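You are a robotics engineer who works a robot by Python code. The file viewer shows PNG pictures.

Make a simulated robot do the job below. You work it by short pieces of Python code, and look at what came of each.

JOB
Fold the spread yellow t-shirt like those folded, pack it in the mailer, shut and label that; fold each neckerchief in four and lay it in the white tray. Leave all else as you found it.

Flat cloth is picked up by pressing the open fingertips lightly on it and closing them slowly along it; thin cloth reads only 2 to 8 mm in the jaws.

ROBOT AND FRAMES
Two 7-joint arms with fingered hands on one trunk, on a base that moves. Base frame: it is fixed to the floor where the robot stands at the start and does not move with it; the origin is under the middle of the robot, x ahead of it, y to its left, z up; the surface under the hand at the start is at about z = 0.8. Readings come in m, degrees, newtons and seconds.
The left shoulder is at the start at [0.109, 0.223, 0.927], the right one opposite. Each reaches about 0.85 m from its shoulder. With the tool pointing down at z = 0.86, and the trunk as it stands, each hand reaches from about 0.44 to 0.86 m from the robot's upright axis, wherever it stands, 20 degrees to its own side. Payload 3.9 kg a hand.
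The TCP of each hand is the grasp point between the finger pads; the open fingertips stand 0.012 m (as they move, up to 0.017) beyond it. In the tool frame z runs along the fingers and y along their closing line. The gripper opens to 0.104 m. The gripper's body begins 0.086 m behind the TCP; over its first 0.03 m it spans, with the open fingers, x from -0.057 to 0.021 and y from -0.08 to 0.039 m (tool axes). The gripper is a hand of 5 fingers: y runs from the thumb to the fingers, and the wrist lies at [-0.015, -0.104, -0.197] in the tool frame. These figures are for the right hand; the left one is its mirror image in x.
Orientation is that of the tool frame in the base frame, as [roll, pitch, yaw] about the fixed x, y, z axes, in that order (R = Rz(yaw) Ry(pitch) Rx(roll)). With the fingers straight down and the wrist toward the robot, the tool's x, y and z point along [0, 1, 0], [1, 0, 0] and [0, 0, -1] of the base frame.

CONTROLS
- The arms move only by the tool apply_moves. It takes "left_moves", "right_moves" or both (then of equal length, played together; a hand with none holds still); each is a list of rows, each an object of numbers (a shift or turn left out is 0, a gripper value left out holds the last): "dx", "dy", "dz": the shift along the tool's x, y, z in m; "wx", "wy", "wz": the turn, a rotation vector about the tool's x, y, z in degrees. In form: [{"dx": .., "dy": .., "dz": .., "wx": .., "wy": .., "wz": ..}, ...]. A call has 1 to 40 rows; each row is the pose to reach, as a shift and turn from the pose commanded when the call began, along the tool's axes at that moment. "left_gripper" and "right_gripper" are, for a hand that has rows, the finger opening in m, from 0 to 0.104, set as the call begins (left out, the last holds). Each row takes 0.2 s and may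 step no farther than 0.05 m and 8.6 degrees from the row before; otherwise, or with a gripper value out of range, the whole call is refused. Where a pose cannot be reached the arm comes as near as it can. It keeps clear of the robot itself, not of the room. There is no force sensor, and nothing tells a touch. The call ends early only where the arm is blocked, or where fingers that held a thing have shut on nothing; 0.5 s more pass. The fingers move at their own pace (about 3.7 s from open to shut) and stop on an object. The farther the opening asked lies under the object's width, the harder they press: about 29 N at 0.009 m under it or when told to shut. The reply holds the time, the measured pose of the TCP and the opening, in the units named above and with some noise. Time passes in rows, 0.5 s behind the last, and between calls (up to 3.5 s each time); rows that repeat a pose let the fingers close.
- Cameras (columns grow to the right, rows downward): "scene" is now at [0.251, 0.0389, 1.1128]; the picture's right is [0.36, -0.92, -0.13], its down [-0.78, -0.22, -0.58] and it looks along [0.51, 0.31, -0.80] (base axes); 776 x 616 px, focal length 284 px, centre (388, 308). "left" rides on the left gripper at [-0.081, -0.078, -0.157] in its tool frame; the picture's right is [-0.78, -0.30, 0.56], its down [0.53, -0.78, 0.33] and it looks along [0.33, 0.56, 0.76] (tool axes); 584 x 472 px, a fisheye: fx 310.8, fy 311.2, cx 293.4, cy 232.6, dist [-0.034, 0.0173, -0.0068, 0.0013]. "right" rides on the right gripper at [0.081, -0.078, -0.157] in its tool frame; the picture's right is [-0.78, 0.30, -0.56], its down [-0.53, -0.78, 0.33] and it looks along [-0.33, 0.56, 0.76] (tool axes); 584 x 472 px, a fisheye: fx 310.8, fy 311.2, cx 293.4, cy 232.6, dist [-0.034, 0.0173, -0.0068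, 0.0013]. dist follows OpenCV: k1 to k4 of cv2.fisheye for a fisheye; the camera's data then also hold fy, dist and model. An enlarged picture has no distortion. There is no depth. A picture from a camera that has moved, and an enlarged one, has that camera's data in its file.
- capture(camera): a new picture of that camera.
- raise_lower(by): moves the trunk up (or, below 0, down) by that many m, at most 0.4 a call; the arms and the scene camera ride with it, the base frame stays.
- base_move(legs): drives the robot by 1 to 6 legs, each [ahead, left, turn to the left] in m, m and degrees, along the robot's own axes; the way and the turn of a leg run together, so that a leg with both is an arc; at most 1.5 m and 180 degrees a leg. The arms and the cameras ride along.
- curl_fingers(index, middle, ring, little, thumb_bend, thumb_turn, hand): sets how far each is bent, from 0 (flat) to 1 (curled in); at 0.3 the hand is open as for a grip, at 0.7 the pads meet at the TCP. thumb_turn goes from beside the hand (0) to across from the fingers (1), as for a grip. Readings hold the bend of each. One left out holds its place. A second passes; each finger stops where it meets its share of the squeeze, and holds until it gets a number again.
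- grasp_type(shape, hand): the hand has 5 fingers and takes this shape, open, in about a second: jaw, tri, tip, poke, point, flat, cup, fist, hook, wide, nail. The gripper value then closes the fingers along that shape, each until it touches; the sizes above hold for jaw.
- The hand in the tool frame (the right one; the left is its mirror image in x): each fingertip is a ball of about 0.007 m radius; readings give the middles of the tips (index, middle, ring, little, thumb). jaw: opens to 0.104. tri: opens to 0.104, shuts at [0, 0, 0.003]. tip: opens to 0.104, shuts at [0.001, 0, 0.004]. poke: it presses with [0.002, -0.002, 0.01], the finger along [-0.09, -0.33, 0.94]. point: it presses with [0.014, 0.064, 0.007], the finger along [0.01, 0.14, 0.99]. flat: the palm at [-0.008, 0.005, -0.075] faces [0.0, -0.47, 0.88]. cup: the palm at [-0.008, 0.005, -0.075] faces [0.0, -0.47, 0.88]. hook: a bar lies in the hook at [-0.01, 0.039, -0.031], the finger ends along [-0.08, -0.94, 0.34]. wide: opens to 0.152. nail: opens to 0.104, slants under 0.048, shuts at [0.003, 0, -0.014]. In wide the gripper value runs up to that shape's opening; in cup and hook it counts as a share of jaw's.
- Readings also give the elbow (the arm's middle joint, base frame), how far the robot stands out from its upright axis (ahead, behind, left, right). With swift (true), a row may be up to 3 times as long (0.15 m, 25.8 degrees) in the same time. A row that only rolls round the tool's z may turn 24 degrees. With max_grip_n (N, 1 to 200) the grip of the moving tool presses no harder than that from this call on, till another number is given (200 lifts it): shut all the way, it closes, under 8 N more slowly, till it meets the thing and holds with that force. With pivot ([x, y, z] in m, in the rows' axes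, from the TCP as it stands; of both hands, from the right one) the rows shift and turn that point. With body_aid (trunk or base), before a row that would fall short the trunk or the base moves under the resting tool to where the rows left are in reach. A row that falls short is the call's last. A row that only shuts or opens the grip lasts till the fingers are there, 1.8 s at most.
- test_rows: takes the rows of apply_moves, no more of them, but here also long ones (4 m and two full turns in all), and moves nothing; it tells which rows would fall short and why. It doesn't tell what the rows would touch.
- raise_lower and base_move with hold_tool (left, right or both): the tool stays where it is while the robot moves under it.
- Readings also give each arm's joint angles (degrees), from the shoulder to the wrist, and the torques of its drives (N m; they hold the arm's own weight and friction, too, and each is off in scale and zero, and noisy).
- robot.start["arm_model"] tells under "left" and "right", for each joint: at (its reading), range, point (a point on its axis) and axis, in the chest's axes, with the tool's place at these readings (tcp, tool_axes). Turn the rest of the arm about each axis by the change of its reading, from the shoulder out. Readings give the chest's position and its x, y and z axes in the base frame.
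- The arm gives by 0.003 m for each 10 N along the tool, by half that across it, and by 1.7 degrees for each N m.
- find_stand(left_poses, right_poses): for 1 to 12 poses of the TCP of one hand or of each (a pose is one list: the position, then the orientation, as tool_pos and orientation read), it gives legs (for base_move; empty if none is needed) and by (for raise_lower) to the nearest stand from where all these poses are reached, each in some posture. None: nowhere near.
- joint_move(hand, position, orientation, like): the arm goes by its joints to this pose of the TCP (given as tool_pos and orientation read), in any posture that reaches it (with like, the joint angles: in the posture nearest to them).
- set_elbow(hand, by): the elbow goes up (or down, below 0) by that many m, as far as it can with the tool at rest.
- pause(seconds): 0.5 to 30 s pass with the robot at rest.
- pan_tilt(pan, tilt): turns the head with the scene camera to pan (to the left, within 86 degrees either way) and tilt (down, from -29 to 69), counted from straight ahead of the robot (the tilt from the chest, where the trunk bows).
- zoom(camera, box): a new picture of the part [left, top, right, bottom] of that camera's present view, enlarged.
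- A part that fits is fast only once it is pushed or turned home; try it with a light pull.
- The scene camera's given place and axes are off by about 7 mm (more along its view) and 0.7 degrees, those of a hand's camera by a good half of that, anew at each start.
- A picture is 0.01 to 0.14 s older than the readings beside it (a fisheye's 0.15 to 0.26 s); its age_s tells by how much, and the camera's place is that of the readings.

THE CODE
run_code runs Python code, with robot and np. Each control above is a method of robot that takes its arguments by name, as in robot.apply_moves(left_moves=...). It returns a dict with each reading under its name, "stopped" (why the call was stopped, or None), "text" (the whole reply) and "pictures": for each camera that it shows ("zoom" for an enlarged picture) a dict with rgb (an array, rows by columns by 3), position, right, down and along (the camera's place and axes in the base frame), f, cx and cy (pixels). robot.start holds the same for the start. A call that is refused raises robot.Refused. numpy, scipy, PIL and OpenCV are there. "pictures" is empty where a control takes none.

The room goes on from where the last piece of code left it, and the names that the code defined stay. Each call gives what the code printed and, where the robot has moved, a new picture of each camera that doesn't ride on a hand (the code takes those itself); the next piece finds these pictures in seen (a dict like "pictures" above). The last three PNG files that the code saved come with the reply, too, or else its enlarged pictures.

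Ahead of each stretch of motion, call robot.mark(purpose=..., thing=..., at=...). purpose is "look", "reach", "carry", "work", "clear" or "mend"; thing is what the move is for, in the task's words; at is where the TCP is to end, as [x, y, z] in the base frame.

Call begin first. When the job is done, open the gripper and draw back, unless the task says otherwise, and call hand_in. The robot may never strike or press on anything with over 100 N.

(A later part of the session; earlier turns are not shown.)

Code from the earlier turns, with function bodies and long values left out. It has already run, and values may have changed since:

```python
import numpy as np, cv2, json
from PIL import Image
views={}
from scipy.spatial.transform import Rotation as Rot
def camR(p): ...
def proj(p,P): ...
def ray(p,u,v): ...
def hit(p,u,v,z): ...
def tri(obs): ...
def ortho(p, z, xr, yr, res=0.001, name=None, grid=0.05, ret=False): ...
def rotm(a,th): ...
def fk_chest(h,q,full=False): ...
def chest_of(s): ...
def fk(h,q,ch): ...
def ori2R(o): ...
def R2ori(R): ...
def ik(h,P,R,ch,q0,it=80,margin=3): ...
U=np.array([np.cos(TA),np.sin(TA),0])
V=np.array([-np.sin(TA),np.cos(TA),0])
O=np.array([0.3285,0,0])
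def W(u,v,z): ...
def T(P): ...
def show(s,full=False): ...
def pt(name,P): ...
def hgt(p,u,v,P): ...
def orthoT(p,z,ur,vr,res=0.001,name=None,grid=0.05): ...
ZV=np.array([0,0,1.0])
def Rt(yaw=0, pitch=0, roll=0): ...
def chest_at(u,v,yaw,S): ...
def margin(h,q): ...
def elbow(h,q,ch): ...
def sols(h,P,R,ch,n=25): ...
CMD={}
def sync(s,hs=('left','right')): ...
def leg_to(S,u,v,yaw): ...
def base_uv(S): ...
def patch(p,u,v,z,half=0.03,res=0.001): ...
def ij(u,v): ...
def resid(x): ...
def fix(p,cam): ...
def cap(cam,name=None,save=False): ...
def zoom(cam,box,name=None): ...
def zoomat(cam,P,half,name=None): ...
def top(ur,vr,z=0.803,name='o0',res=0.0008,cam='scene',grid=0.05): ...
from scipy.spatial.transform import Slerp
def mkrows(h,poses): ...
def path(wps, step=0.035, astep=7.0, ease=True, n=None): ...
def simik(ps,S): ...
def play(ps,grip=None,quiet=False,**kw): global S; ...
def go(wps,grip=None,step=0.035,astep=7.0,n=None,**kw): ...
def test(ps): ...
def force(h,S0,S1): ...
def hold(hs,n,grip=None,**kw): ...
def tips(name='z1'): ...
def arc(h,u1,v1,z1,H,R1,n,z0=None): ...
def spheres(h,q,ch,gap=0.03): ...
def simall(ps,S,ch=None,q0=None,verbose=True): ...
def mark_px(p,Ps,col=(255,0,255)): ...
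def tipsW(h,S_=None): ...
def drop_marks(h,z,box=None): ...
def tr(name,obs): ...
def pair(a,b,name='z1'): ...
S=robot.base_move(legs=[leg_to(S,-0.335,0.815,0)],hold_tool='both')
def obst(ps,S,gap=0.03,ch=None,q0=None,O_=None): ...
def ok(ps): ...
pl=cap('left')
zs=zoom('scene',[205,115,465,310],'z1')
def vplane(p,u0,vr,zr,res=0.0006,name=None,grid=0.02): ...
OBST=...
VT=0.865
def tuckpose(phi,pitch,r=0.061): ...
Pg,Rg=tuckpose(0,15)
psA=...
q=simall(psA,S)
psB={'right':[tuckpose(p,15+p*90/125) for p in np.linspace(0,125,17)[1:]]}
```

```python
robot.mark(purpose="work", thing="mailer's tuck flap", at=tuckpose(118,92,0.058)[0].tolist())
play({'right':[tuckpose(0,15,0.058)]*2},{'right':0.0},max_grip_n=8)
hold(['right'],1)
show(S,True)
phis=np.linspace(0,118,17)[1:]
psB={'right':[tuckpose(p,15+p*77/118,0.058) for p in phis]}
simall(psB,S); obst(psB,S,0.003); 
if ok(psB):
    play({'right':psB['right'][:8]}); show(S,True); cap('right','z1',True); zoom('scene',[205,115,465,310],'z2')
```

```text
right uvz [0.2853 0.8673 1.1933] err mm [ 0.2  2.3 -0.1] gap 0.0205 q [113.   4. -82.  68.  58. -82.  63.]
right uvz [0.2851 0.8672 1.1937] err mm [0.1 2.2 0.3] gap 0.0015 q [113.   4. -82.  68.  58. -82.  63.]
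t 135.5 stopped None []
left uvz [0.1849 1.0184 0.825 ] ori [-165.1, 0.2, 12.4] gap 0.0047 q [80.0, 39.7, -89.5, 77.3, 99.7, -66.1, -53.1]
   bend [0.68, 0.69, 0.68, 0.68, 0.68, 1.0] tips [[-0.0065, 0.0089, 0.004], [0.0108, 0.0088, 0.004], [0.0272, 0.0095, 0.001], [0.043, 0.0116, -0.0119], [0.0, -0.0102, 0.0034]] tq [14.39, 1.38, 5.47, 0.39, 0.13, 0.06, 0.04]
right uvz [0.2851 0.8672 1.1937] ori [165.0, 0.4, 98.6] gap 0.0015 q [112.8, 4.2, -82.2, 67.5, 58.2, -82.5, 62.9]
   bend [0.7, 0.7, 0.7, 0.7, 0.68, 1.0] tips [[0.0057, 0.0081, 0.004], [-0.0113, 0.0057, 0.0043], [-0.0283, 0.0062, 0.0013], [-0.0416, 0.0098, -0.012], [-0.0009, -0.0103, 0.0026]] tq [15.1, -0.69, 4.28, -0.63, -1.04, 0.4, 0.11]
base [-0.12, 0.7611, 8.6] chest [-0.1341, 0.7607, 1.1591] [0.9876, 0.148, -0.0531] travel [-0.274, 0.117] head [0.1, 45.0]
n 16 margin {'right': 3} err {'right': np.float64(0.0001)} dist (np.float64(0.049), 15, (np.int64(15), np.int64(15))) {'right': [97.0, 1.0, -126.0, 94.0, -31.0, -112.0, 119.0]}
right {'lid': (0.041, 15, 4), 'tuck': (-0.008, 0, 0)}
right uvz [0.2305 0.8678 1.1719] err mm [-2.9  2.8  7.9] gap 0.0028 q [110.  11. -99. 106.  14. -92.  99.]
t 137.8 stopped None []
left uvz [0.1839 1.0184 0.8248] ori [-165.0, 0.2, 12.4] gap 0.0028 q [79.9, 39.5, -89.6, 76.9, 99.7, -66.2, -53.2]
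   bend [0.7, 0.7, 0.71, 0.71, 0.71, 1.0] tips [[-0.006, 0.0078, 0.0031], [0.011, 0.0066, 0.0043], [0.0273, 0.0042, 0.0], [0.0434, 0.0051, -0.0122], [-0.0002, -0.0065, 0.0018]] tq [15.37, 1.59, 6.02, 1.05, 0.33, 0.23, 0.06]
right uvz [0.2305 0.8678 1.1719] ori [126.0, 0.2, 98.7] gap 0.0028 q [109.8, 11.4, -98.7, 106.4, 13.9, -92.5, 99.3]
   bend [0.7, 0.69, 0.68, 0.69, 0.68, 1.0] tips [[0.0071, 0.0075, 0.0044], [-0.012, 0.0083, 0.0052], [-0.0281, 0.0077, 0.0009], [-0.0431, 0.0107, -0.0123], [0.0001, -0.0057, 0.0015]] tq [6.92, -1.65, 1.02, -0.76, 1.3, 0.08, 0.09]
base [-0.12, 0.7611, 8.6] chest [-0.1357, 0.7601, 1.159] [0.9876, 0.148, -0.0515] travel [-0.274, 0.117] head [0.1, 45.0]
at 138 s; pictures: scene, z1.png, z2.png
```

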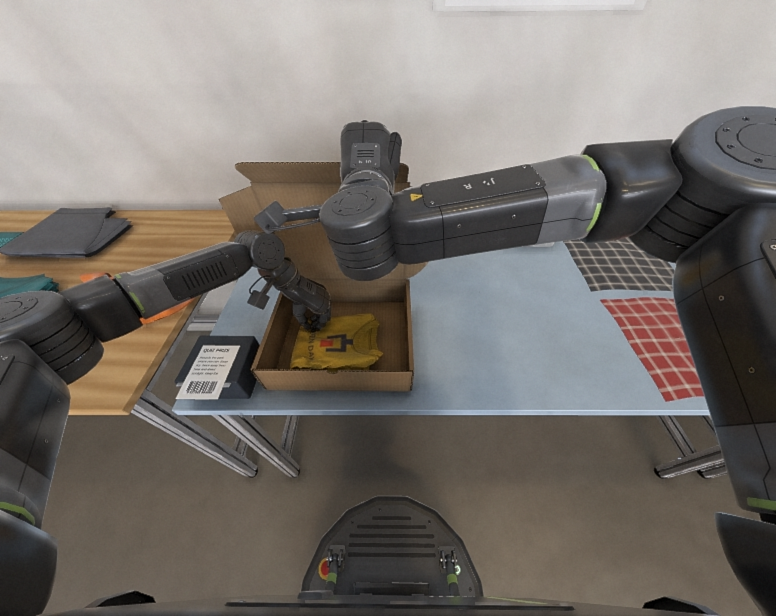

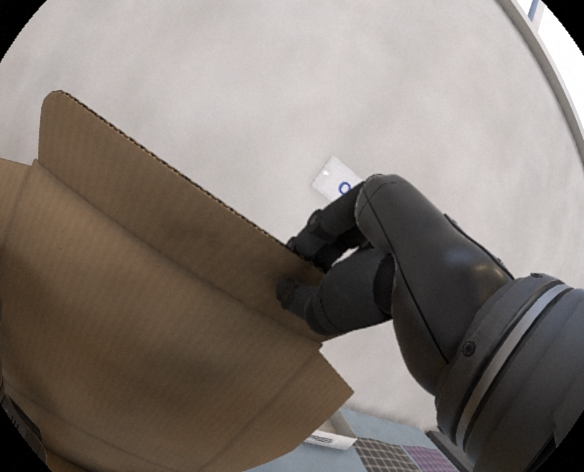

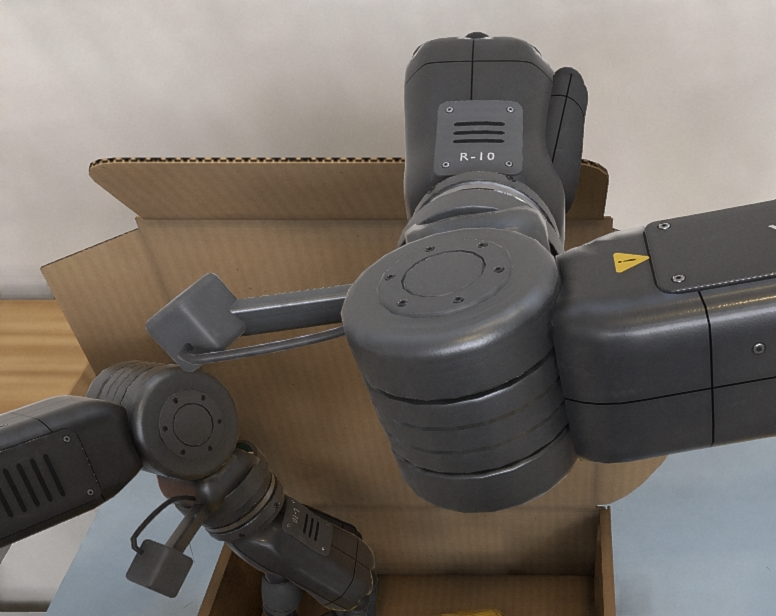

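```python
zc=views['z2']; zr=zoom('right',[0,70,200,270],'z1')
pr=cap('right')
a=tr('crease L',[(zc,137,217),(pr,37,160)])
b=tr('tuck tip L (round)',[(zc,97,160),(pr,57,91)])
print('crease L by v',[np.round(T(zc['position']+ray(zc,137,217)*((1.077-T(zc['position'])[1])/(ray(zc,137,217)@V))),4)])
print('tips',np.round(T(tipsW('right')),4))
pl=cap('left','z3',True)
S2=robot.capture(camera='scene'); print(S2['right_tool_pos'],S2['right_joint torques'])
```

```text
crease L [0.2755 1.0769 1.1309] [0.0005 0.0005]
tuck tip L (round) [0.2162 1.0568 1.1874] [0.0005 0.0005]
crease L by v [array([0.2746, 1.077 , 1.1311])]
tips [[0.2385 0.875  1.1754]
 [0.2397 0.8559 1.1756]
 [0.2359 0.8398 1.1777]
 [0.2271 0.8248 1.1879]
 [0.2284 0.8679 1.1664]]
Traceback (most recent call last):
  File "code66", line 9, in <module>
    S2=robot.capture(camera='scene'); print(S2['right_tool_pos'],S2['right_joint torques'])
                                            ~~^^^^^^^^^^^^^^^^^^
KeyError: 'right_tool_pos'
at 138 s; pictures: z1.png, z3.png
```

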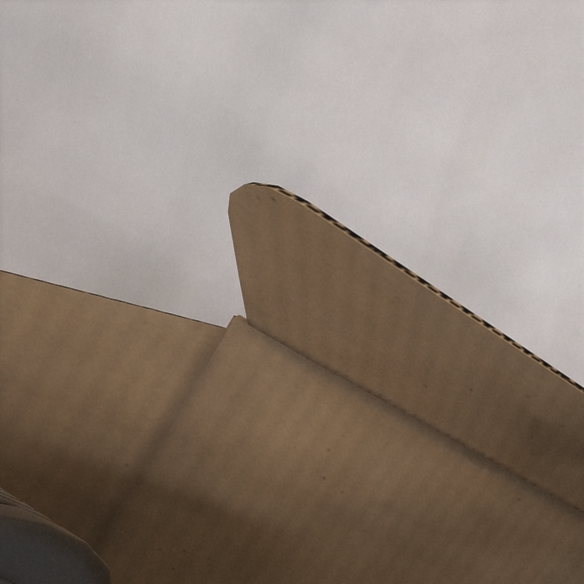

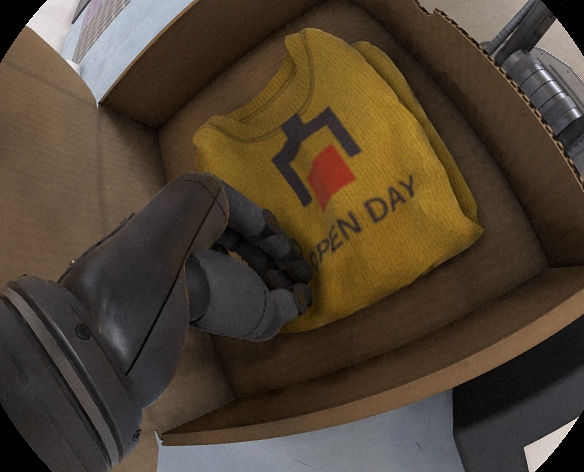

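```python
LOG=[]
_play=play
def play(ps,grip=None,quiet=False,**kw):
    s=_play(ps,grip,quiet,**kw); LOG.append({k:v for k,v in s.items() if k!='pictures'}); return s
psB2={'right':[tuckpose(p,min(92,15+p*77/112),0.058) for p in np.linspace(59,124,10)[1:]]}
obst(psB2,S,0.003)
if ok(psB2):
    play(psB2); show(S,True); pr=cap('right','z1',True); zc=zoom('scene',[205,115,465,310],'z2')
```

```text
right {'wallF': (0.049, 8, 17), 'lid': (0.038, 8, 4), 'tuck': (0.039, 0, 1)}
right uvz [0.2318 0.8676 1.105 ] err mm [-2.6  2.6  5.6] gap 0.0028 q [  86.    8. -112.   93.  -48. -103.  108.]
t 140.1 stopped None []
left uvz [0.1842 1.0187 0.8249] ori [-165.1, 0.2, 12.4] gap 0.0019 q [80.1, 39.6, -89.5, 77.1, 99.8, -66.3, -53.2]
   bend [0.7, 0.7, 0.71, 0.71, 0.7, 1.0] tips [[-0.006, 0.0078, 0.0031], [0.011, 0.0066, 0.0043], [0.0274, 0.0026, 0.0015], [0.0434, 0.0051, -0.0122], [0.0002, -0.0084, 0.0032]] tq [15.13, 1.5, 5.94, 0.83, 0.31, 0.14, 0.09]
right uvz [0.2318 0.8676 1.105 ] ori [87.0, -0.1, 98.8] gap 0.0028 q [85.6, 7.6, -111.7, 93.4, -47.5, -103.0, 108.1]
   bend [0.68, 0.66, 0.68, 0.7, 0.69, 1.0] tips [[0.007, 0.0085, 0.0049], [-0.011, 0.0101, 0.0047], [-0.0281, 0.0077, 0.0009], [-0.0417, 0.0089, -0.0123], [0.0005, -0.0077, 0.0022]] tq [8.77, -1.43, 1.29, 0.96, 1.27, 0.35, 0.06]
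base [-0.12, 0.7611, 8.6] chest [-0.1354, 0.7607, 1.1582] [0.9876, 0.148, -0.0524] travel [-0.274, 0.117] head [0.1, 45.0]
at 140 s; pictures: scene, z1.png, z2.png
```

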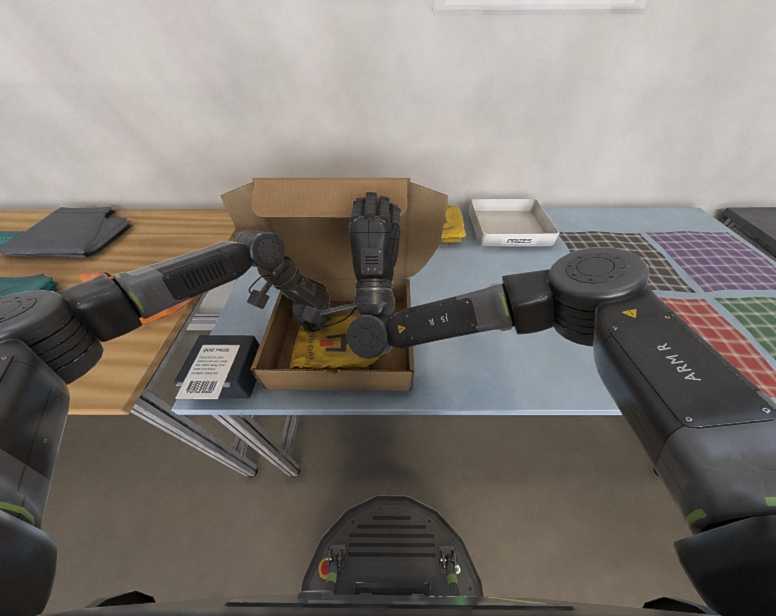

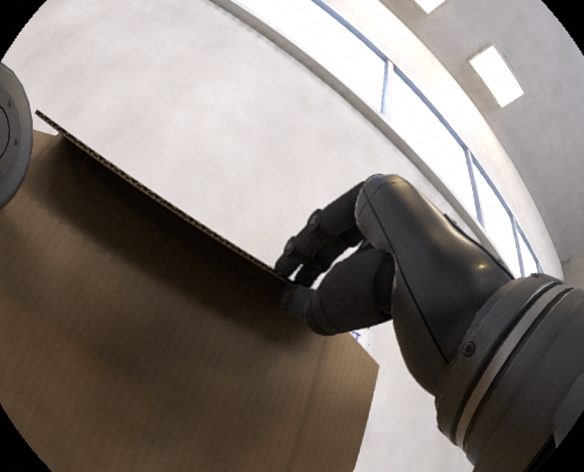

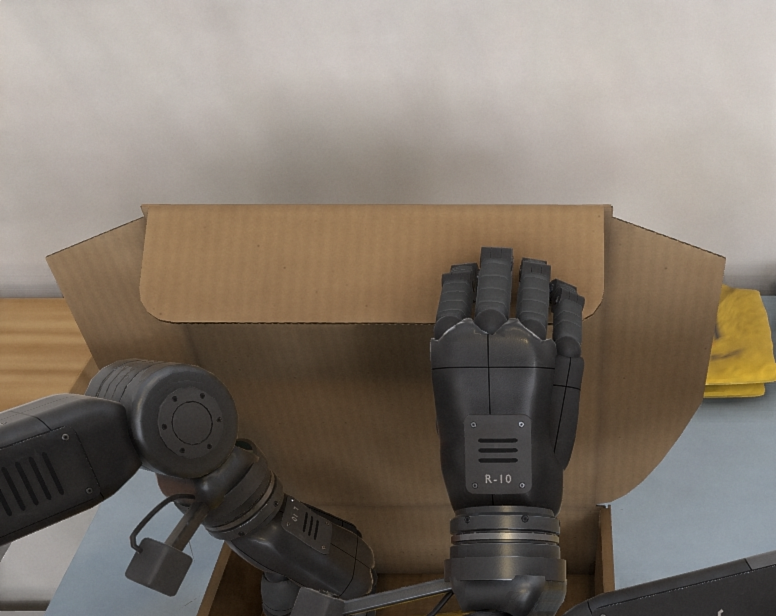

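```python
robot.mark(purpose="clear", thing="mailer's tuck flap", at=W(0.17,0.85,1.135).tolist())
ps=path({'right':[(W(0.228,VT,1.112),Rt(0,90)),(W(0.212,VT,1.132),Rt(0,88)),(W(0.165,0.85,1.14),Rt(5,82))]},step=0.012)
obst(ps,S,0.05)
play(ps,{'right':0.05}); pr=cap('right','z1',True); zc=zoom('scene',[205,115,465,310],'z2')
```

```text
right {'lid': (0.041, 0, 4), 'tuck': (0.042, 0, 1)}
right uvz [0.1647 0.8519 1.1399] err mm [-0.3  1.9 -0.1] gap 0.0499 q [ 81.  17. -97. 119. -44. -99.  89.]
at 142 s; pictures: scene, z1.png, z2.png
```

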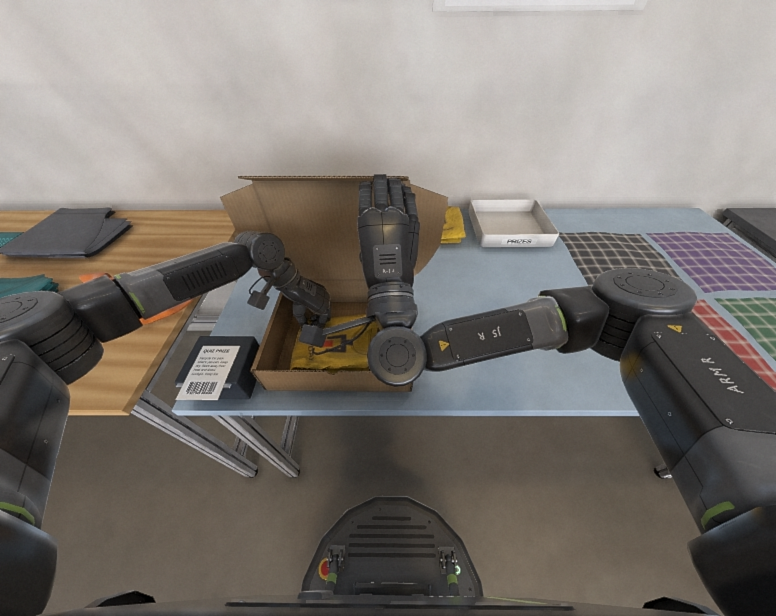

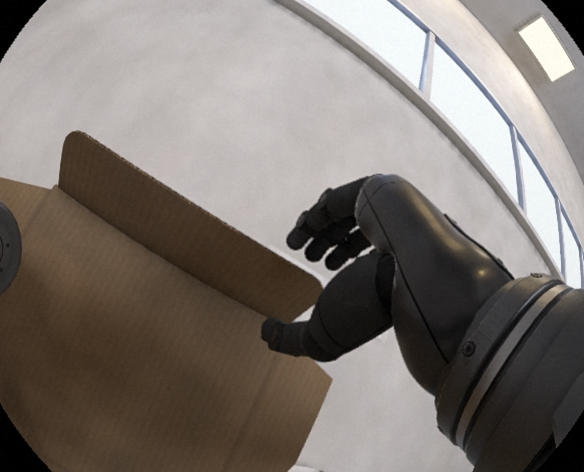

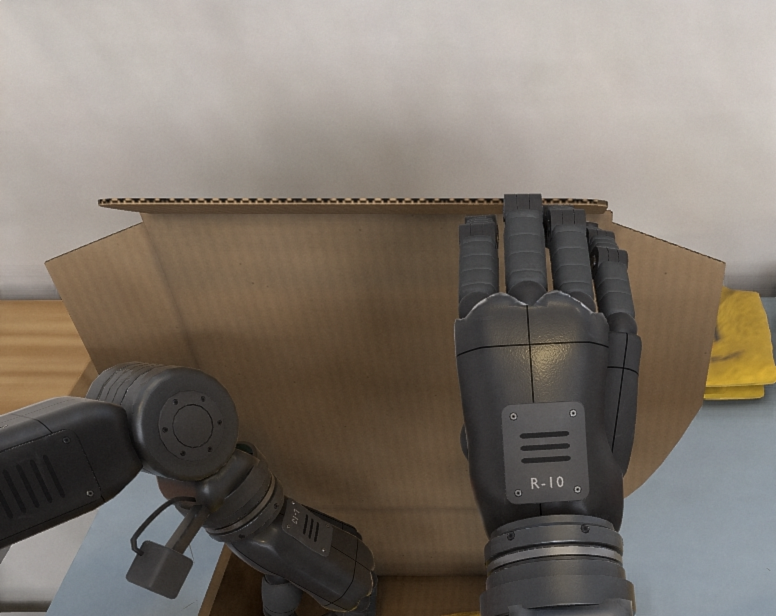

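```python
a=tr('crease L',[(zc,141,212),(pr,57,186)])
b=tr('tuck tip L (round)',[(zc,112,201),(pr,78,131)])
print('abs angle',np.degrees(np.arctan2(a[0]-b[0],b[2]-a[2])), 'len',np.hypot(a[0]-b[0],b[2]-a[2]))
```

```text
crease L [0.2795 1.0733 1.133 ] [0.0018 0.0018]
tuck tip L (round) [0.2137 1.0558 1.1684] [0. 0.]
abs angle 61.739748055010544 len 0.07465994670665076
at 142 s; pictures: none, as the robot has not moved
```

```python
HU,HZ=0.286,0.881; VC={'right':0.791,'left':1.077}; SG={'right':-1,'left':1}
def lidaxes(th):
    a=np.radians(th); return -np.cos(a)*U+np.sin(a)*ZV, -np.sin(a)*U-np.cos(a)*ZV
def handR(h,psi,delta):
    o=SG[h]*V; a=np.radians(psi); z=np.sin(a)*U-np.cos(a)*o; y=np.cos(a)*U+np.sin(a)*o
    d=np.radians(delta); z=np.cos(d)*z-np.sin(d)*ZV
    return np.array([np.cross(y,z),y,z]).T
def flappose(h,th,phi,psi,delta=10,s=0.172,r=0.054):
    es,en=lidaxes(th); o=SG[h]*V; a=np.radians(phi); R=handR(h,psi,delta)
    P=W(HU,VC[h],HZ)+s*es+r*(np.cos(a)*o+np.sin(a)*en)
    return (P-0.0035*R[:,2],R)
def lidpts(th,phi,tk=60,flaps=False):
    es,en=lidaxes(th); Hh=W(HU,0,HZ); P=[]
    for v in np.arange(0.791,1.078,0.011):
        for s in np.arange(0,0.252,0.01): P.append(Hh+v*V+s*es)
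        for r in np.arange(0,0.078,0.011): P.append(Hh+v*V+(0.251+r*np.cos(np.radians(tk)))*es+r*np.sin(np.radians(tk))*en)
    if flaps:
        for h in SG:
            for s in np.arange(0.01,0.245,0.01):
                dm=np.interp(s,[0,0.02,0.04,0.06,0.08,0.11,0.219,0.245],[0,0.027,0.043,0.055,0.064,0.073,0.073,0])
                for r in np.arange(0,dm,0.008): P.append(Hh+VC[h]*V+s*es+r*(np.cos(np.radians(phi))*SG[h]*V+np.sin(np.radians(phi))*en))
    return np.array(P)
seq=[(90,p,25+p*45/98) for p in np.linspace(0,98,8)]+[(t,98,70) for t in np.linspace(85,36,8)]
BOX={k:OBST[k] for k in ['wallR','wallL','wallF','disp','table']}
for bu in [-0.44,-0.48]:
    ch=chest_at(bu,0.934,0,S)
    ss=sols('right',*flappose('right',*seq[0]),ch,30)
    print(bu,[np.round(q).tolist() for q in ss[:6]])
    for q0 in ss[:3]:
        ps={h:[flappose(h,*a) for a in seq] for h in SG}
        simall(ps,S,ch,{'left':q0,'right':q0})
    obst(ps,S,0.003,ch,{'left':ss[0],'right':ss[0]},BOX)
    q=ss[0]; out=[]
    for a,(P,R) in zip(seq,ps['right']):
        q,e=ik('right',P,R,ch,q); c,r=spheres('right',q,ch,0.003); D=np.linalg.norm(c[:,None]-lidpts(a[0],a[1])[None],axis=2).min(1)-r; out.append((round(D.min(),3),int(D.argmin())))
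    print([(float(a),b) for a,b in out], np.round(T(elbow('right',q,ch)),2))
```

```text
-0.44 [[71.0, 43.0, -66.0, 70.0, 98.0, -11.0, 58.0], [68.0, 42.0, -62.0, 70.0, 94.0, -13.0, 59.0], [73.0, 44.0, -71.0, 70.0, 102.0, -9.0, 56.0], [73.0, 44.0, -71.0, 70.0, -78.0, 9.0, -124.0], [77.0, 45.0, -78.0, 70.0, -65.0, 6.0, -133.0], [50.0, 7.0, 11.0, 70.0, 51.0, -54.0, 36.0]]
n 16 margin {'right': 28, 'left': 28} err {'right': np.float64(0.0003), 'left': np.float64(0.0003)} dist (np.float64(0.102), 15, (np.int64(17), np.int64(17))) {'right': [18.0, 16.0, -37.0, 112.0, -47.0, -68.0, 144.0], 'left': [18.0, 15.0, -37.0, 113.0, -47.0, -68.0, 144.0]}
n 16 margin {'right': 28, 'left': 28} err {'right': np.float64(0.0003), 'left': np.float64(0.0003)} dist (np.float64(0.102), 15, (np.int64(17), np.int64(17))) {'right': [18.0, 15.0, -37.0, 112.0, -47.0, -68.0, 144.0], 'left': [18.0, 15.0, -37.0, 113.0, -47.0, -68.0, 144.0]}
n 16 margin {'right': 3, 'left': 3} err {'right': np.float64(0.0323), 'left': np.float64(0.0318)} dist (np.float64(0.102), 15, (np.int64(17), np.int64(17))) {'right': [8.0, -2.0, -21.0, 112.0, 128.0, 52.0, -52.0], 'left': [8.0, -2.0, -21.0, 112.0, 129.0, 52.0, -52.0]}
right {'wallR': (0.008, 15, 3), 'wallF': (0.028, 15, 11)}
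left {'wallL': (0.008, 15, 3), 'wallF': (0.029, 15, 11), 'disp': (0.006, 15, 8)}
[(0.043, 4), (0.045, 4), (0.046, 4), (0.047, 0), (0.045, 0), (0.044, 0), (0.043, 0), (0.042, 0), (0.042, 0), (0.041, 0), (0.04, 0), (0.04, 0), (0.04, 0), (0.039, 0), (0.037, 12), (0.024, 13)] [-0.32  0.63  0.85]
-0.48 [[66.0, 30.0, -44.0, 54.0, 97.0, -24.0, 40.0], [70.0, 33.0, -57.0, 54.0, 111.0, -18.0, 36.0], [63.0, 28.0, -36.0, 54.0, 89.0, -27.0, 40.0], [58.0, 15.0, -6.0, 54.0, 67.0, -42.0, 35.0], [95.0, 35.0, -114.0, 54.0, 55.0, 15.0, 132.0], [70.0, 33.0, -57.0, 54.0, -70.0, 18.0, -144.0]]
n 16 margin {'right': 26, 'left': 27} err {'right': np.float64(0.0002), 'left': np.float64(0.0002)} dist (np.float64(0.102), 7, (np.int64(17), np.int64(17))) {'right': [20.0, 9.0, -30.0, 105.0, -47.0, -60.0, 140.0], 'left': [20.0, 9.0, -30.0, 105.0, -47.0, -60.0, 140.0]}
n 16 margin {'right': 3, 'left': 3} err {'right': np.float64(0.057), 'left': np.float64(0.0565)} dist (np.float64(0.102), 15, (np.int64(17), np.int64(17))) {'right': [29.0, 20.0, -45.0, 105.0, 139.0, 71.0, -28.0], 'left': [28.0, 20.0, -44.0, 105.0, 138.0, 71.0, -28.0]}
n 16 margin {'right': 22, 'left': 22} err {'right': np.float64(0.0001), 'left': np.float64(0.0001)} dist (np.float64(0.102), 7, (np.int64(17), np.int64(17))) {'right': [17.0, 3.0, -24.0, 105.0, -49.0, -55.0, 134.0], 'left': [17.0, 3.0, -24.0, 105.0, -49.0, -55.0, 134.0]}
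right {'wallR': (0.008, 15, 3), 'wallF': (0.028, 15, 11)}
left {'wallL': (0.008, 15, 3), 'wallF': (0.029, 15, 11), 'disp': (0.006, 15, 8)}
[(0.043, 4), (0.045, 4), (0.046, 4), (0.046, 0), (0.046, 0), (0.044, 0), (0.043, 0), (0.042, 0), (0.042, 0), (0.041, 0), (0.04, 0), (0.04, 0), (0.04, 0), (0.039, 0), (0.037, 12), (0.024, 13)] [-0.34  0.67  0.85]
at 142 s; pictures: none, as the robot has not moved
```

```python
robot.mark(purpose="clear", thing="folded yellow t-shirt", at=W(0.16,1.10,1.0).tolist())
ps=path({'left':[(W(0.183,1.022,0.87),Rt(-86,-13)),(W(0.172,1.05,0.935),Rt(-82,0)),(W(0.16,1.10,1.0),Rt(-72,18))]},step=0.035)
simall(ps,S); obst(ps,S,0.02,O_=dict(OBST,tuck=((0.21,0.288),(0.796,1.072),(1.13,1.17))))
if ok(ps):
    play(ps,{'left':0.045},max_grip_n=10)
    za=zoom('left',[280,120,520,360],'z1'); zc=zoom('scene',[240,250,440,400],'z2'); zd=zoom('scene',[160,325,270,410],'z3')
    robot.mark(purpose="reach", thing="mailer's side flaps", at=W(0.16,1.10,1.0).tolist())
    S=robot.base_move(legs=[leg_to(S,-0.47,0.934,0)],hold_tool='both'); show(S); sync(S); print(base_uv(S))
```

```text
n 8 margin {'left': 33} err {'left': np.float64(0.0003)} dist (np.float64(0.128), 1, (np.int64(15), np.int64(15))) {'left': [79.0, 67.0, -71.0, 87.0, 131.0, -64.0, -62.0]}
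left {'wallL': (0.026, 2, 4), 'lid': (0.033, 0, 17), 'tuck': (-0.008, 1, 17), 'table': (0.027, 0, 0)}
left uvz [0.1594 1.1019 1.0009] err mm [-0.6  1.9  0.9] gap 0.044 q [ 78.  67. -70.  88. 131. -65. -62.]
t 148.7 stopped None []
left uvz [0.163  1.1036 0.9993] ori [161.8, 0.1, 26.7] gap 0.044 q [85.5, 35.8, -74.1, 55.4, 125.4, -65.0, -62.3]
right uvz [0.1697 0.8539 1.1397] ori [98.0, 0.1, 103.2] gap 0.0499 q [85.0, 33.7, -96.7, 102.5, -43.2, -73.5, 110.9]
base [-0.2719, 0.8605, 8.5] chest [-0.2827, 0.8558, 1.1596] [0.9876, 0.1475, -0.0531] travel [-0.274, 0.117] head [0.1, 45.0]
[-0.4683  0.939   0.1   ]
at 149 s; pictures: scene, z1.png, z2.png, z3.png
```

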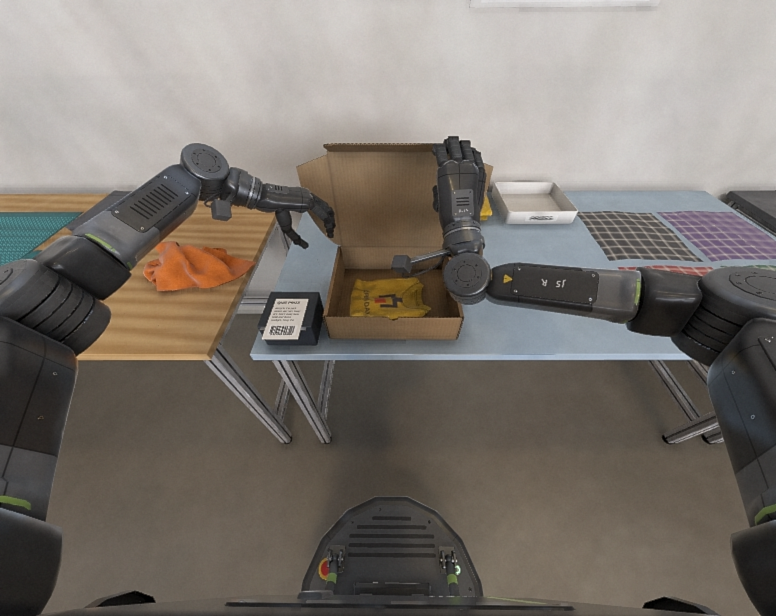

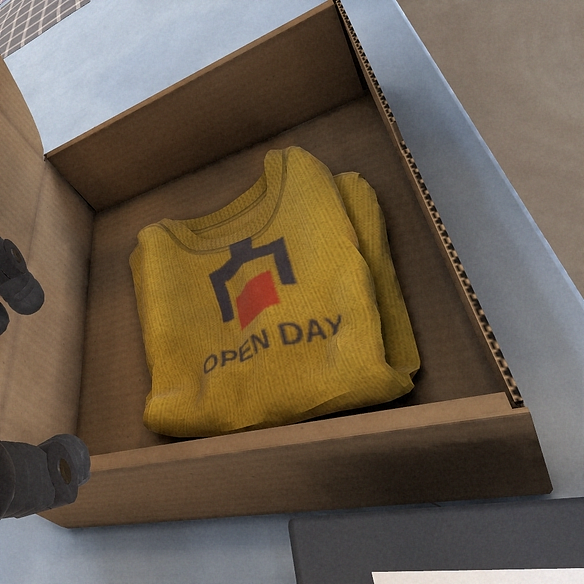

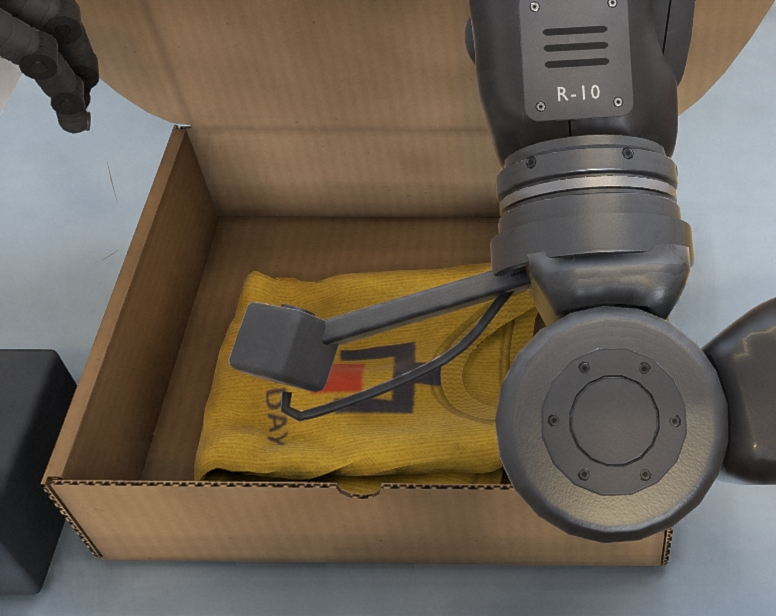

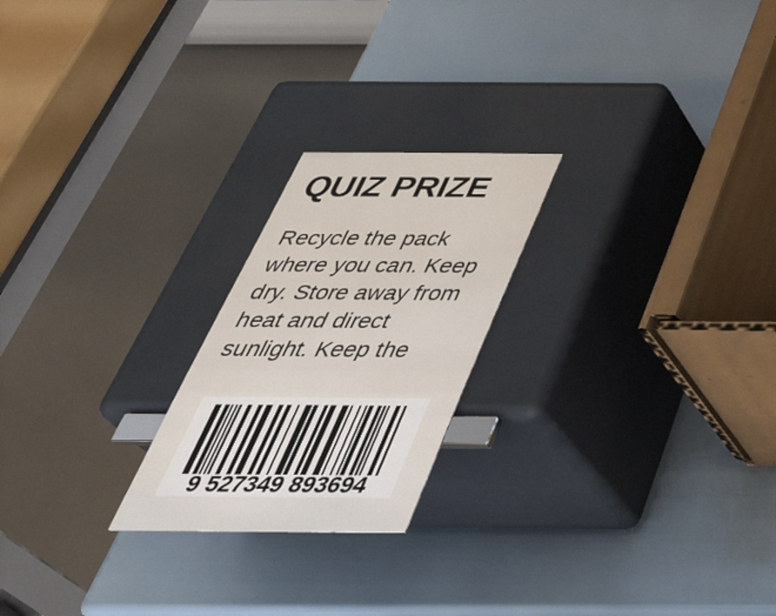

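```python
views['lab_b']=zd; views['shirt_in']=za
zs=zoom('scene',[285,130,505,260],'z1'); pl=cap('left','z2',True); ze=zoom('scene',[245,280,345,360],'z3'); views['lab_c']=ze; views['lab_l']=pl; pr=cap('right')
```

```text
at 149 s; pictures: z1.png, z2.png, z3.png
```

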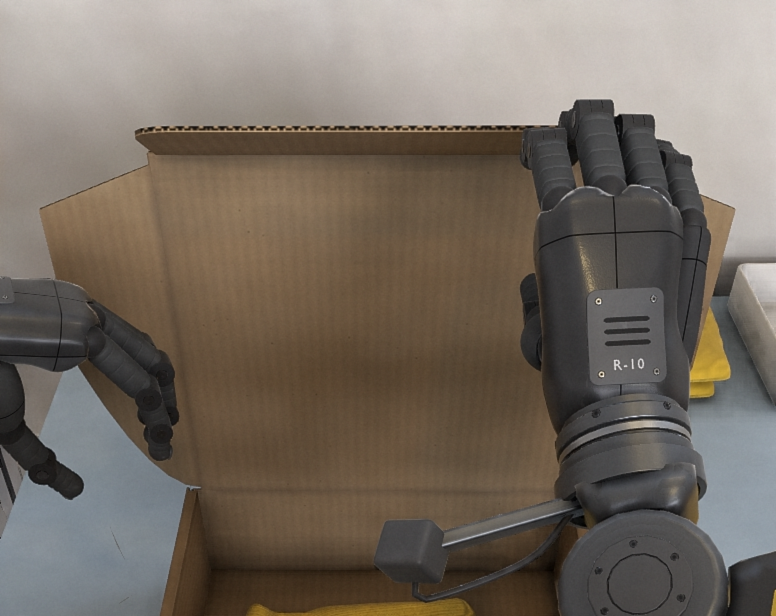

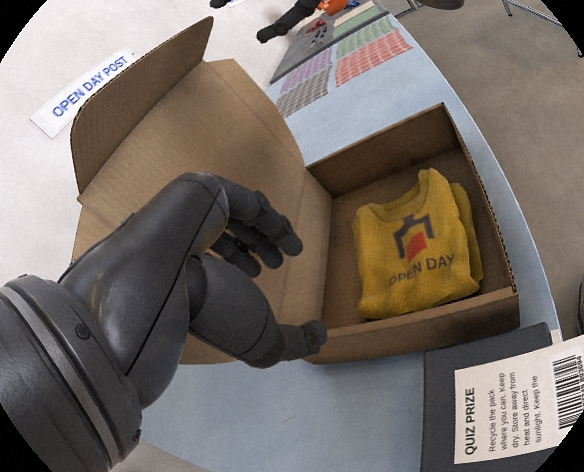

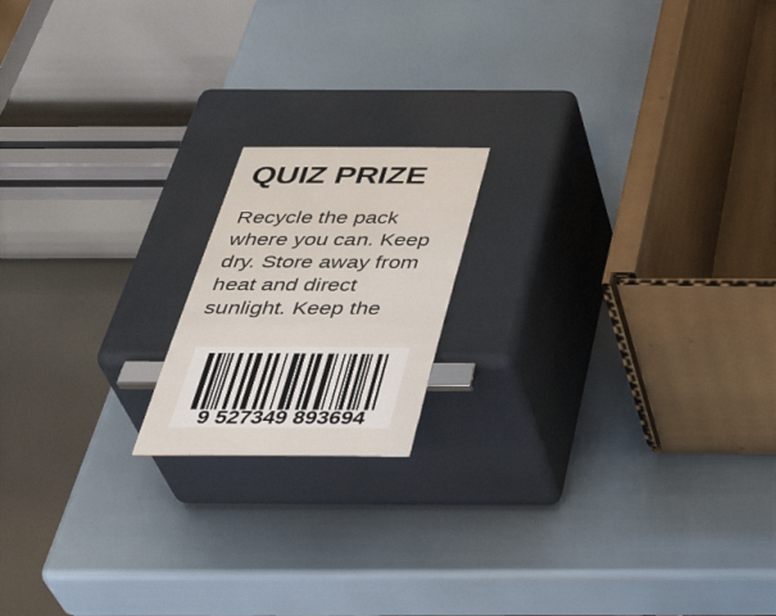

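```python
la=views['lab_a']
tr('label far R',[(zd,562,155),(ze,490,149),(pl,455,372),(la,425,281)])
tr('label far L',[(zd,304,153),(ze,243,147),(pl,455,466),(la,357,235)])
tr('label near R',[(zd,406,532),(ze,410,456),(la,184,381)])
tr('label near L',[(zd,108,530),(ze,133,455),(la,122,328)])
tr('disp far R',[(zd,668,86),(ze,574,93),(pl,426,353)])
tr('disp near R',[(zd,543,406),(ze,514,356),(pl,547,322)])
tr('flapR corner',[(zs,735,208),(pl,233,59)])
tr('crease L',[(zs,148,152),(pl,77,199)])
def onu(p,a,b,u):
    d=ray(p,a,b); o=np.asarray(p['position']); return T(o+d*((u-T(o)[0])/(d@U)))
print('flapL corner',onu(zs,40,208,0.282),'flapR',onu(zs,735,208,0.282))
tr('FL top',[(ze,604,284),(pl,517,291)]); tr('FR top',[(cap('scene'),462,319),(pl,443,103)])
```

```text
label far R [0.0945 1.1363 0.8735] [0.0003 0.0006 0.0007 0.0005]
label far L [0.0941 1.2124 0.8738] [0.0008 0.0007 0.0012 0.0003]
label near R [-0.0201  1.1349  0.8738] [0.0002 0.0001 0.0001]
label near L [-0.0204  1.2109  0.8739] [0.0003 0.0002 0.0005]
disp far R [0.1201 1.1145 0.8714] [0.0008 0.0005 0.0011]
disp near R [0.0146 1.1142 0.8724] [0.0014 0.001  0.0024]
flapR corner [0.2806 0.7176 1.0994] [0.0006 0.0006]
crease L [0.2811 1.0759 1.1326] [0.0004 0.0004]
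flapL corner [0.282      1.14924422 1.10040436] flapR [0.282      0.71729646 1.09945039]
FL top [0.0326 1.088  0.8847] [0.0008 0.0008]
FR top [0.032  0.7839 0.8821] [0.0019 0.0019]
at 149 s; pictures: none, as the robot has not moved
```

```python
HU=0.2845
def clear_lid(ps,S,lid,gap=0.03,q0=None):
    ch=chest_of(S); out={}
    for h in ps:
        q=np.array((q0 or {}).get(h,S[h+'_joint angles'])); L=[]
        for i,(P,R) in enumerate(ps[h]):
            q,e=ik(h,P,R,ch,q); c,r=spheres(h,q,ch,gap); pts=lid[i] if isinstance(lid,list) else lid
            D=np.linalg.norm(c[:,None]-pts[None],axis=2).min(1)-r; L.append((int(1000*D.min()),int(D.argmin())))
        print(h,L)
def slerpR(A,B,t): return Slerp([0,1],Rot.from_matrix([A,B]))(t).as_matrix()
SP,RP=0.182,0.053
wp={}
for h in SG:
    Pg,Rg=flappose(h,89.5,0,32,18,SP,RP); R0=CMD[h][1]; o=SG[h]*V
    mid=W(0.185,0.934+SG[h]*0.235,1.10 if h=='right' else 1.055)
    wp[h]=[(mid,slerpR(R0,Rg,0.68)),(Pg-0.055*Rg[:,2]+0.008*o,Rg),(Pg,Rg)]
psA=path(wp,step=0.035,astep=7.5)
qA=simall(psA,S); clear_lid(psA,S,lidpts(89.5,0,61,True),0.045); obst(psA,S,0.045,O_=BOX)
seq=[(89.5-3*p/98,p,32+p*38/98,18-3*p/98) for p in np.linspace(0,98,13)[1:]]+[(t,98,70,d) for t,d in zip(np.linspace(82,38,10),np.linspace(15,9,10))]
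psB={h:[flappose(h,*a,SP,RP) for a in seq] for h in SG}
simall(psB,S,q0=qA); clear_lid(psB,S,[lidpts(a[0],a[1],61) for a in seq],0.003,qA); obst(psB,S,0.003,q0=qA,O_=BOX)
print(ok({h:psA[h]+psB[h] for h in SG}))
```

```text
n 18 margin {'right': 30, 'left': 17} err {'right': np.float64(0.0002), 'left': np.float64(0.0003)} dist (np.float64(0.216), 0, (np.int64(7), np.int64(15))) {'right': [94.0, 42.0, -101.0, 70.0, 37.0, -9.0, 138.0], 'left': [107.0, 37.0, -126.0, 70.0, 147.0, 8.0, 45.0]}
right [(28, 1), (27, 1), (26, 1), (28, 0), (37, 0), (51, 0), (65, 0), (78, 0), (80, 1), (78, 1), (75, 0), (68, 0), (57, 0), (47, 0), (41, 0), (36, 0), (15, 0), (11, 2)]
left [(58, 8), (55, 8), (53, 8), (52, 8), (54, 8), (58, 8), (62, 3), (63, 2), (63, 2), (64, 1), (63, 1), (57, 0), (48, 0), (41, 0), (39, 0), (36, 0), (15, 0), (11, 2)]
right {}
left {}
n 22 margin {'right': 3, 'left': 3} err {'right': np.float64(0.0003), 'left': np.float64(0.0952)} dist (np.float64(0.1), 11, (np.int64(17), np.int64(17))) {'right': [46.0, 33.0, -70.0, 110.0, -31.0, -87.0, 169.0], 'left': [23.0, 16.0, -39.0, 110.0, 135.0, 69.0, -34.0]}
right [(42, 4), (42, 4), (43, 4), (44, 4), (45, 4), (44, 0), (43, 0), (43, 0), (42, 0), (41, 0), (41, 0), (40, 0), (40, 0), (39, 0), (39, 0), (38, 0), (38, 0), (38, 0), (38, 0), (38, 0), (31, 12), (24, 12)]
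left [(42, 4), (43, 4), (45, 4), (48, 4), (50, 4), (52, 0), (53, 0), (55, 0), (56, 0), (56, 0), (41, 0), (40, 0), (40, 0), (39, 0), (39, 0), (38, 0), (38, 0), (38, 0), (38, 0), (38, 0), (31, 12), (24, 12)]
right {'wallR': (0.02, 21, 3), 'wallF': (0.036, 21, 11)}
left {'wallL': (0.02, 21, 3), 'wallF': (0.036, 21, 11), 'disp': (0.018, 21, 8)}
True
at 149 s; pictures: scene
```

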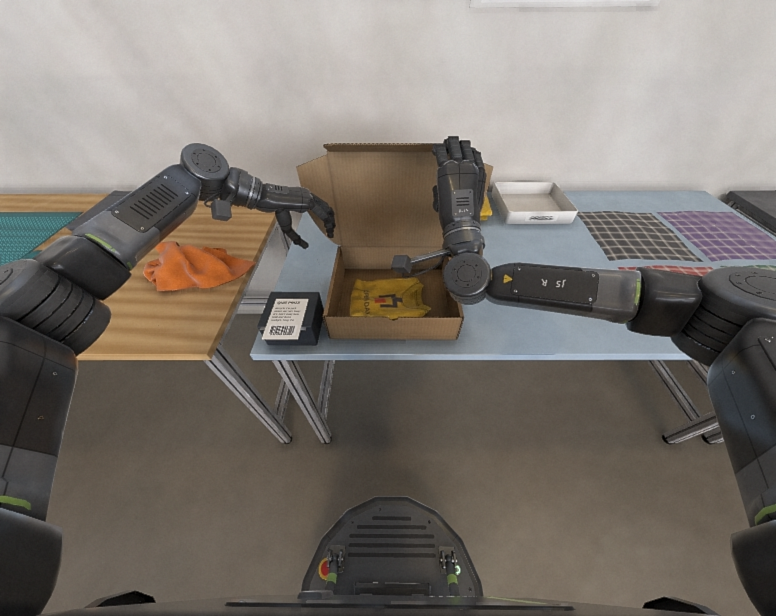

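```python
def elbow_to(h,q,ch,dz):
    P,R=fk(h,q,ch); z0=elbow(h,q,ch)[2]; q=np.array(q,float)
    for i in range(200):
        p,Rr,pts,axs=fk_chest(h,q,True); J=np.vstack([np.cross(axs,p-pts).T,axs.T]); n=np.linalg.svd(J)[2][-1]
        s=np.sign(elbow(h,q+n,ch)[2]-elbow(h,q,ch)[2])*np.sign(dz); q,e=ik(h,P,R,ch,q+2*s*n)
        if (elbow(h,q,ch)[2]-z0)/dz>=1: break
    return q
ch=chest_of(S)
for h in SG: print(h,np.round(T(elbow(h,S[h+'_joint angles'],ch)),3),np.round(T(S[h+'_elbow']),3))
for dl,dr in [(-0.08,-0.1),(-0.12,-0.14)]:
    q0={'left':elbow_to('left',S['left_joint angles'],ch,dl),'right':elbow_to('right',S['right_joint angles'],ch,dr)}
    print({h:np.round(q0[h]).tolist() for h in q0})
    qA=simall(psA,S,q0=q0); simall(psB,S,q0=qA)
```

```text
right [-0.159  0.546  1.115] [-0.161  0.547  1.117]
left [-0.166  1.334  1.128] [-0.168  1.335  1.128]
{'left': [68.0, 23.0, -25.0, 55.0, 84.0, -86.0, -57.0], 'right': [61.0, 31.0, -66.0, 103.0, -53.0, -57.0, 95.0]}
n 18 margin {'right': 35, 'left': 30} err {'right': np.float64(0.0002), 'left': np.float64(0.0003)} dist (np.float64(0.216), 0, (np.int64(7), np.int64(15))) {'right': [78.0, 41.0, -72.0, 70.0, 56.0, -19.0, 101.0], 'left': [55.0, 18.0, -11.0, 70.0, 44.0, -46.0, 60.0]}
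n 22 margin {'right': 7, 'left': 14} err {'right': np.float64(0.0003), 'left': np.float64(0.0003)} dist (np.float64(0.1), 11, (np.int64(17), np.int64(17))) {'right': [41.0, 31.0, -63.0, 110.0, -34.0, -84.0, 165.0], 'left': [10.0, -7.0, -16.0, 110.0, -51.0, -48.0, 123.0]}
{'left': [66.0, 9.0, 4.0, 55.0, 57.0, -100.0, -62.0], 'right': [53.0, 26.0, -55.0, 103.0, -55.0, -50.0, 88.0]}
n 18 margin {'right': 35, 'left': 16} err {'right': np.float64(0.0001), 'left': np.float64(0.0002)} dist (np.float64(0.216), 0, (np.int64(7), np.int64(15))) {'right': [70.0, 38.0, -57.0, 70.0, 56.0, -25.0, 90.0], 'left': [59.0, -7.0, 28.0, 70.0, 23.0, -61.0, 32.0]}
n 22 margin {'right': 15, 'left': 3} err {'right': np.float64(0.0003), 'left': np.float64(0.0)} dist (np.float64(0.101), 13, (np.int64(17), np.int64(17))) {'right': [33.0, 26.0, -53.0, 110.0, -39.0, -79.0, 157.0], 'left': [8.0, -20.0, -7.0, 110.0, -49.0, -37.0, 110.0]}
at 149 s; pictures: none, as the robot has not moved
```

```python
robot.mark(purpose="reach", thing="mailer's side flaps", at=psA['right'][-1][0].tolist())
S=robot.set_elbow(hand='right',by=-0.13); S=robot.set_elbow(hand='left',by=-0.07); show(S); sync(S)
psA=path(wp,step=0.035,astep=7.5); qA=simall(psA,S); simall(psB,S,q0=qA)
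if ok({h:psA[h]+psB[h] for h in SG}):
    play(psA,{'left':0.045,'right':0.045}); pair(cap('left'),cap('right'))
```

```text
t 151.7 stopped None []
left uvz [0.1629 1.1029 0.9994] ori [161.7, 0.1, 26.7] gap 0.044 q [70.9, 26.9, -35.1, 55.5, 93.1, -80.6, -56.5]
right uvz [0.1692 0.8535 1.1399] ori [98.0, 0.1, 103.3] gap 0.0499 q [56.6, 28.5, -59.3, 102.6, -54.0, -53.2, 91.0]
base [-0.2718, 0.8605, 8.5] chest [-0.2826, 0.8553, 1.1596] [0.9876, 0.1475, -0.053] travel [-0.274, 0.117] head [0.1, 45.0]
n 18 margin {'right': 35, 'left': 35} err {'right': np.float64(0.0002), 'left': np.float64(0.0003)} dist (np.float64(0.216), 0, (np.int64(7), np.int64(15))) {'right': [73.0, 40.0, -63.0, 70.0, 56.0, -23.0, 94.0], 'left': [59.0, 28.0, -29.0, 70.0, 51.0, -37.0, 72.0]}
n 22 margin {'right': 12, 'left': 27} err {'right': np.float64(0.0003), 'left': np.float64(0.0003)} dist (np.float64(0.101), 13, (np.int64(17), np.int64(17))) {'right': [36.0, 28.0, -57.0, 110.0, -37.0, -81.0, 160.0], 'left': [18.0, 10.0, -31.0, 110.0, -47.0, -63.0, 139.0]}
right uvz [0.2814 0.7356 1.0642] err mm [0.2 0.4 0.1] gap 0.0459 q [ 73.  40. -63.  70.  55. -23.  95.]
left uvz [0.2813 1.1335 1.0643] err mm [0.2 0.6 0.2] gap 0.044 q [ 58.  26. -26.  70.  49. -39.  71.]
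at 157 s; pictures: scene, z1.png
```

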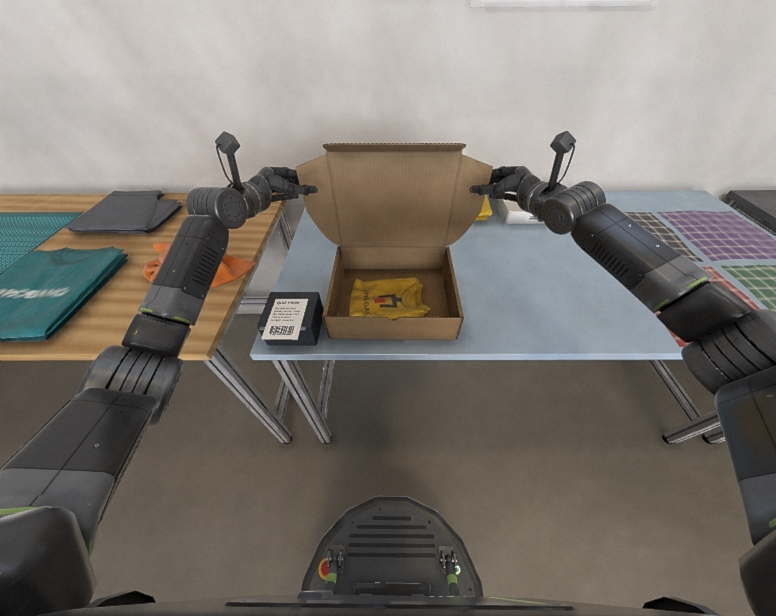

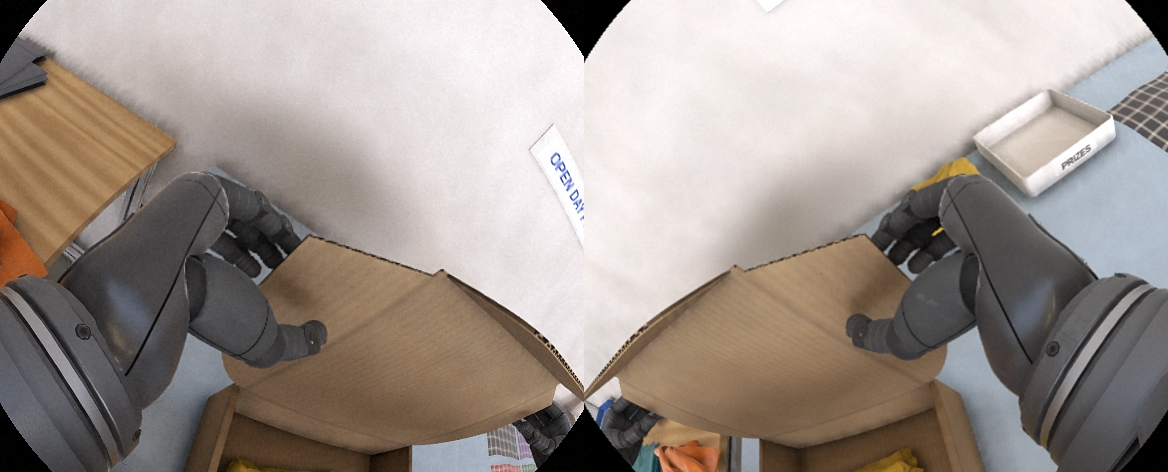

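```python
robot.mark(purpose="work", thing="mailer's side flaps", at=psB['right'][11][0].tolist())
hold(['left','right'],3,{'left':0.0,'right':0.0},max_grip_n=10)
show(S,True)
play({h:psB[h][:6] for h in SG}); show(S,True); pair(cap('left'),cap('right'))
```

```text
left uvz [0.2804 1.1331 1.0639] err mm [-0.7  0.3 -0.2] gap 0.0003 q [ 58.  26. -26.  70.  50. -39.  70.]
right uvz [0.2811 0.7351 1.0645] err mm [-0.  -0.1  0.4] gap 0.0022 q [ 73.  40. -63.  70.  56. -23.  94.]
t 159.7 stopped None []
left uvz [0.2804 1.1331 1.0639] ori [-179.7, 71.9, 130.4] gap 0.0003 q [58.0, 26.4, -26.1, 70.0, 49.7, -39.0, 70.0]
   bend [0.7, 0.7, 0.68, 0.72, 0.68, 1.0] tips [[-0.0062, 0.0021, 0.0041], [0.0107, 0.006, 0.0032], [0.0262, 0.0101, 0.0002], [0.043, 0.0009, -0.0119], [-0.0003, -0.0102, 0.0022]] tq [16.69, 2.4, 4.18, 4.95, -0.09, 1.09, 0.0]
right uvz [0.2811 0.7351 1.0645] ori [179.7, -72.0, 66.8] gap 0.0022 q [73.4, 40.0, -63.0, 70.1, 56.4, -22.6, 93.8]
   bend [0.72, 0.71, 0.69, 0.71, 0.66, 1.0] tips [[0.0051, 0.0022, 0.0019], [-0.0118, 0.003, 0.0051], [-0.0273, 0.0088, -0.0002], [-0.0432, 0.0031, -0.0116], [0.0006, -0.0131, 0.0033]] tq [15.0, 0.29, 4.99, 2.34, -0.08, 0.89, 0.09]
base [-0.2718, 0.8605, 8.5] chest [-0.2826, 0.8546, 1.1595] [0.9876, 0.1475, -0.053] travel [-0.274, 0.117] head [0.1, 45.0]
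right uvz [0.2353 0.7478 1.0627] err mm [-0.3 -6.4  0.2] gap 0.0022 q [ 58.  36. -47.  94.   7. -53. 132.]
left uvz [0.2351 1.1201 1.0617] err mm [-0.4  6.2 -0.8] gap 0.0003 q [ 45.  19. -20.  93.   4. -54. 104.]
t 161.4 stopped None []
left uvz [0.2351 1.1201 1.0617] ori [178.9, 73.3, 148.7] gap 0.0003 q [45.4, 18.9, -20.4, 93.2, 4.2, -54.3, 104.3]
   bend [0.69, 0.7, 0.69, 0.72, 0.69, 1.0] tips [[-0.0075, 0.0053, 0.0045], [0.0111, 0.0071, 0.0025], [0.0272, 0.0099, 0.0001], [0.0431, -0.0001, -0.0133], [0.0006, -0.0071, 0.0018]] tq [15.66, -3.09, 0.42, 7.56, 0.76, 2.07, 0.02]
right uvz [0.2353 0.7478 1.0627] ori [178.6, -73.3, 47.9] gap 0.0022 q [57.9, 36.0, -47.0, 93.5, 6.9, -52.7, 131.6]
   bend [0.71, 0.7, 0.68, 0.72, 0.67, 1.0] tips [[0.0056, 0.0043, 0.003], [-0.0116, 0.0051, 0.0055], [-0.0286, 0.0101, -0.0001], [-0.0421, 0.0022, -0.0137], [0.0003, -0.01, 0.0013]] tq [13.52, -4.84, 2.9, 6.78, 0.15, 2.06, 0.1]
base [-0.2718, 0.8605, 8.5] chest [-0.2828, 0.8545, 1.1596] [0.9877, 0.1475, -0.0529] travel [-0.274, 0.117] head [0.1, 45.0]
at 162 s; pictures: scene, z1.png
```

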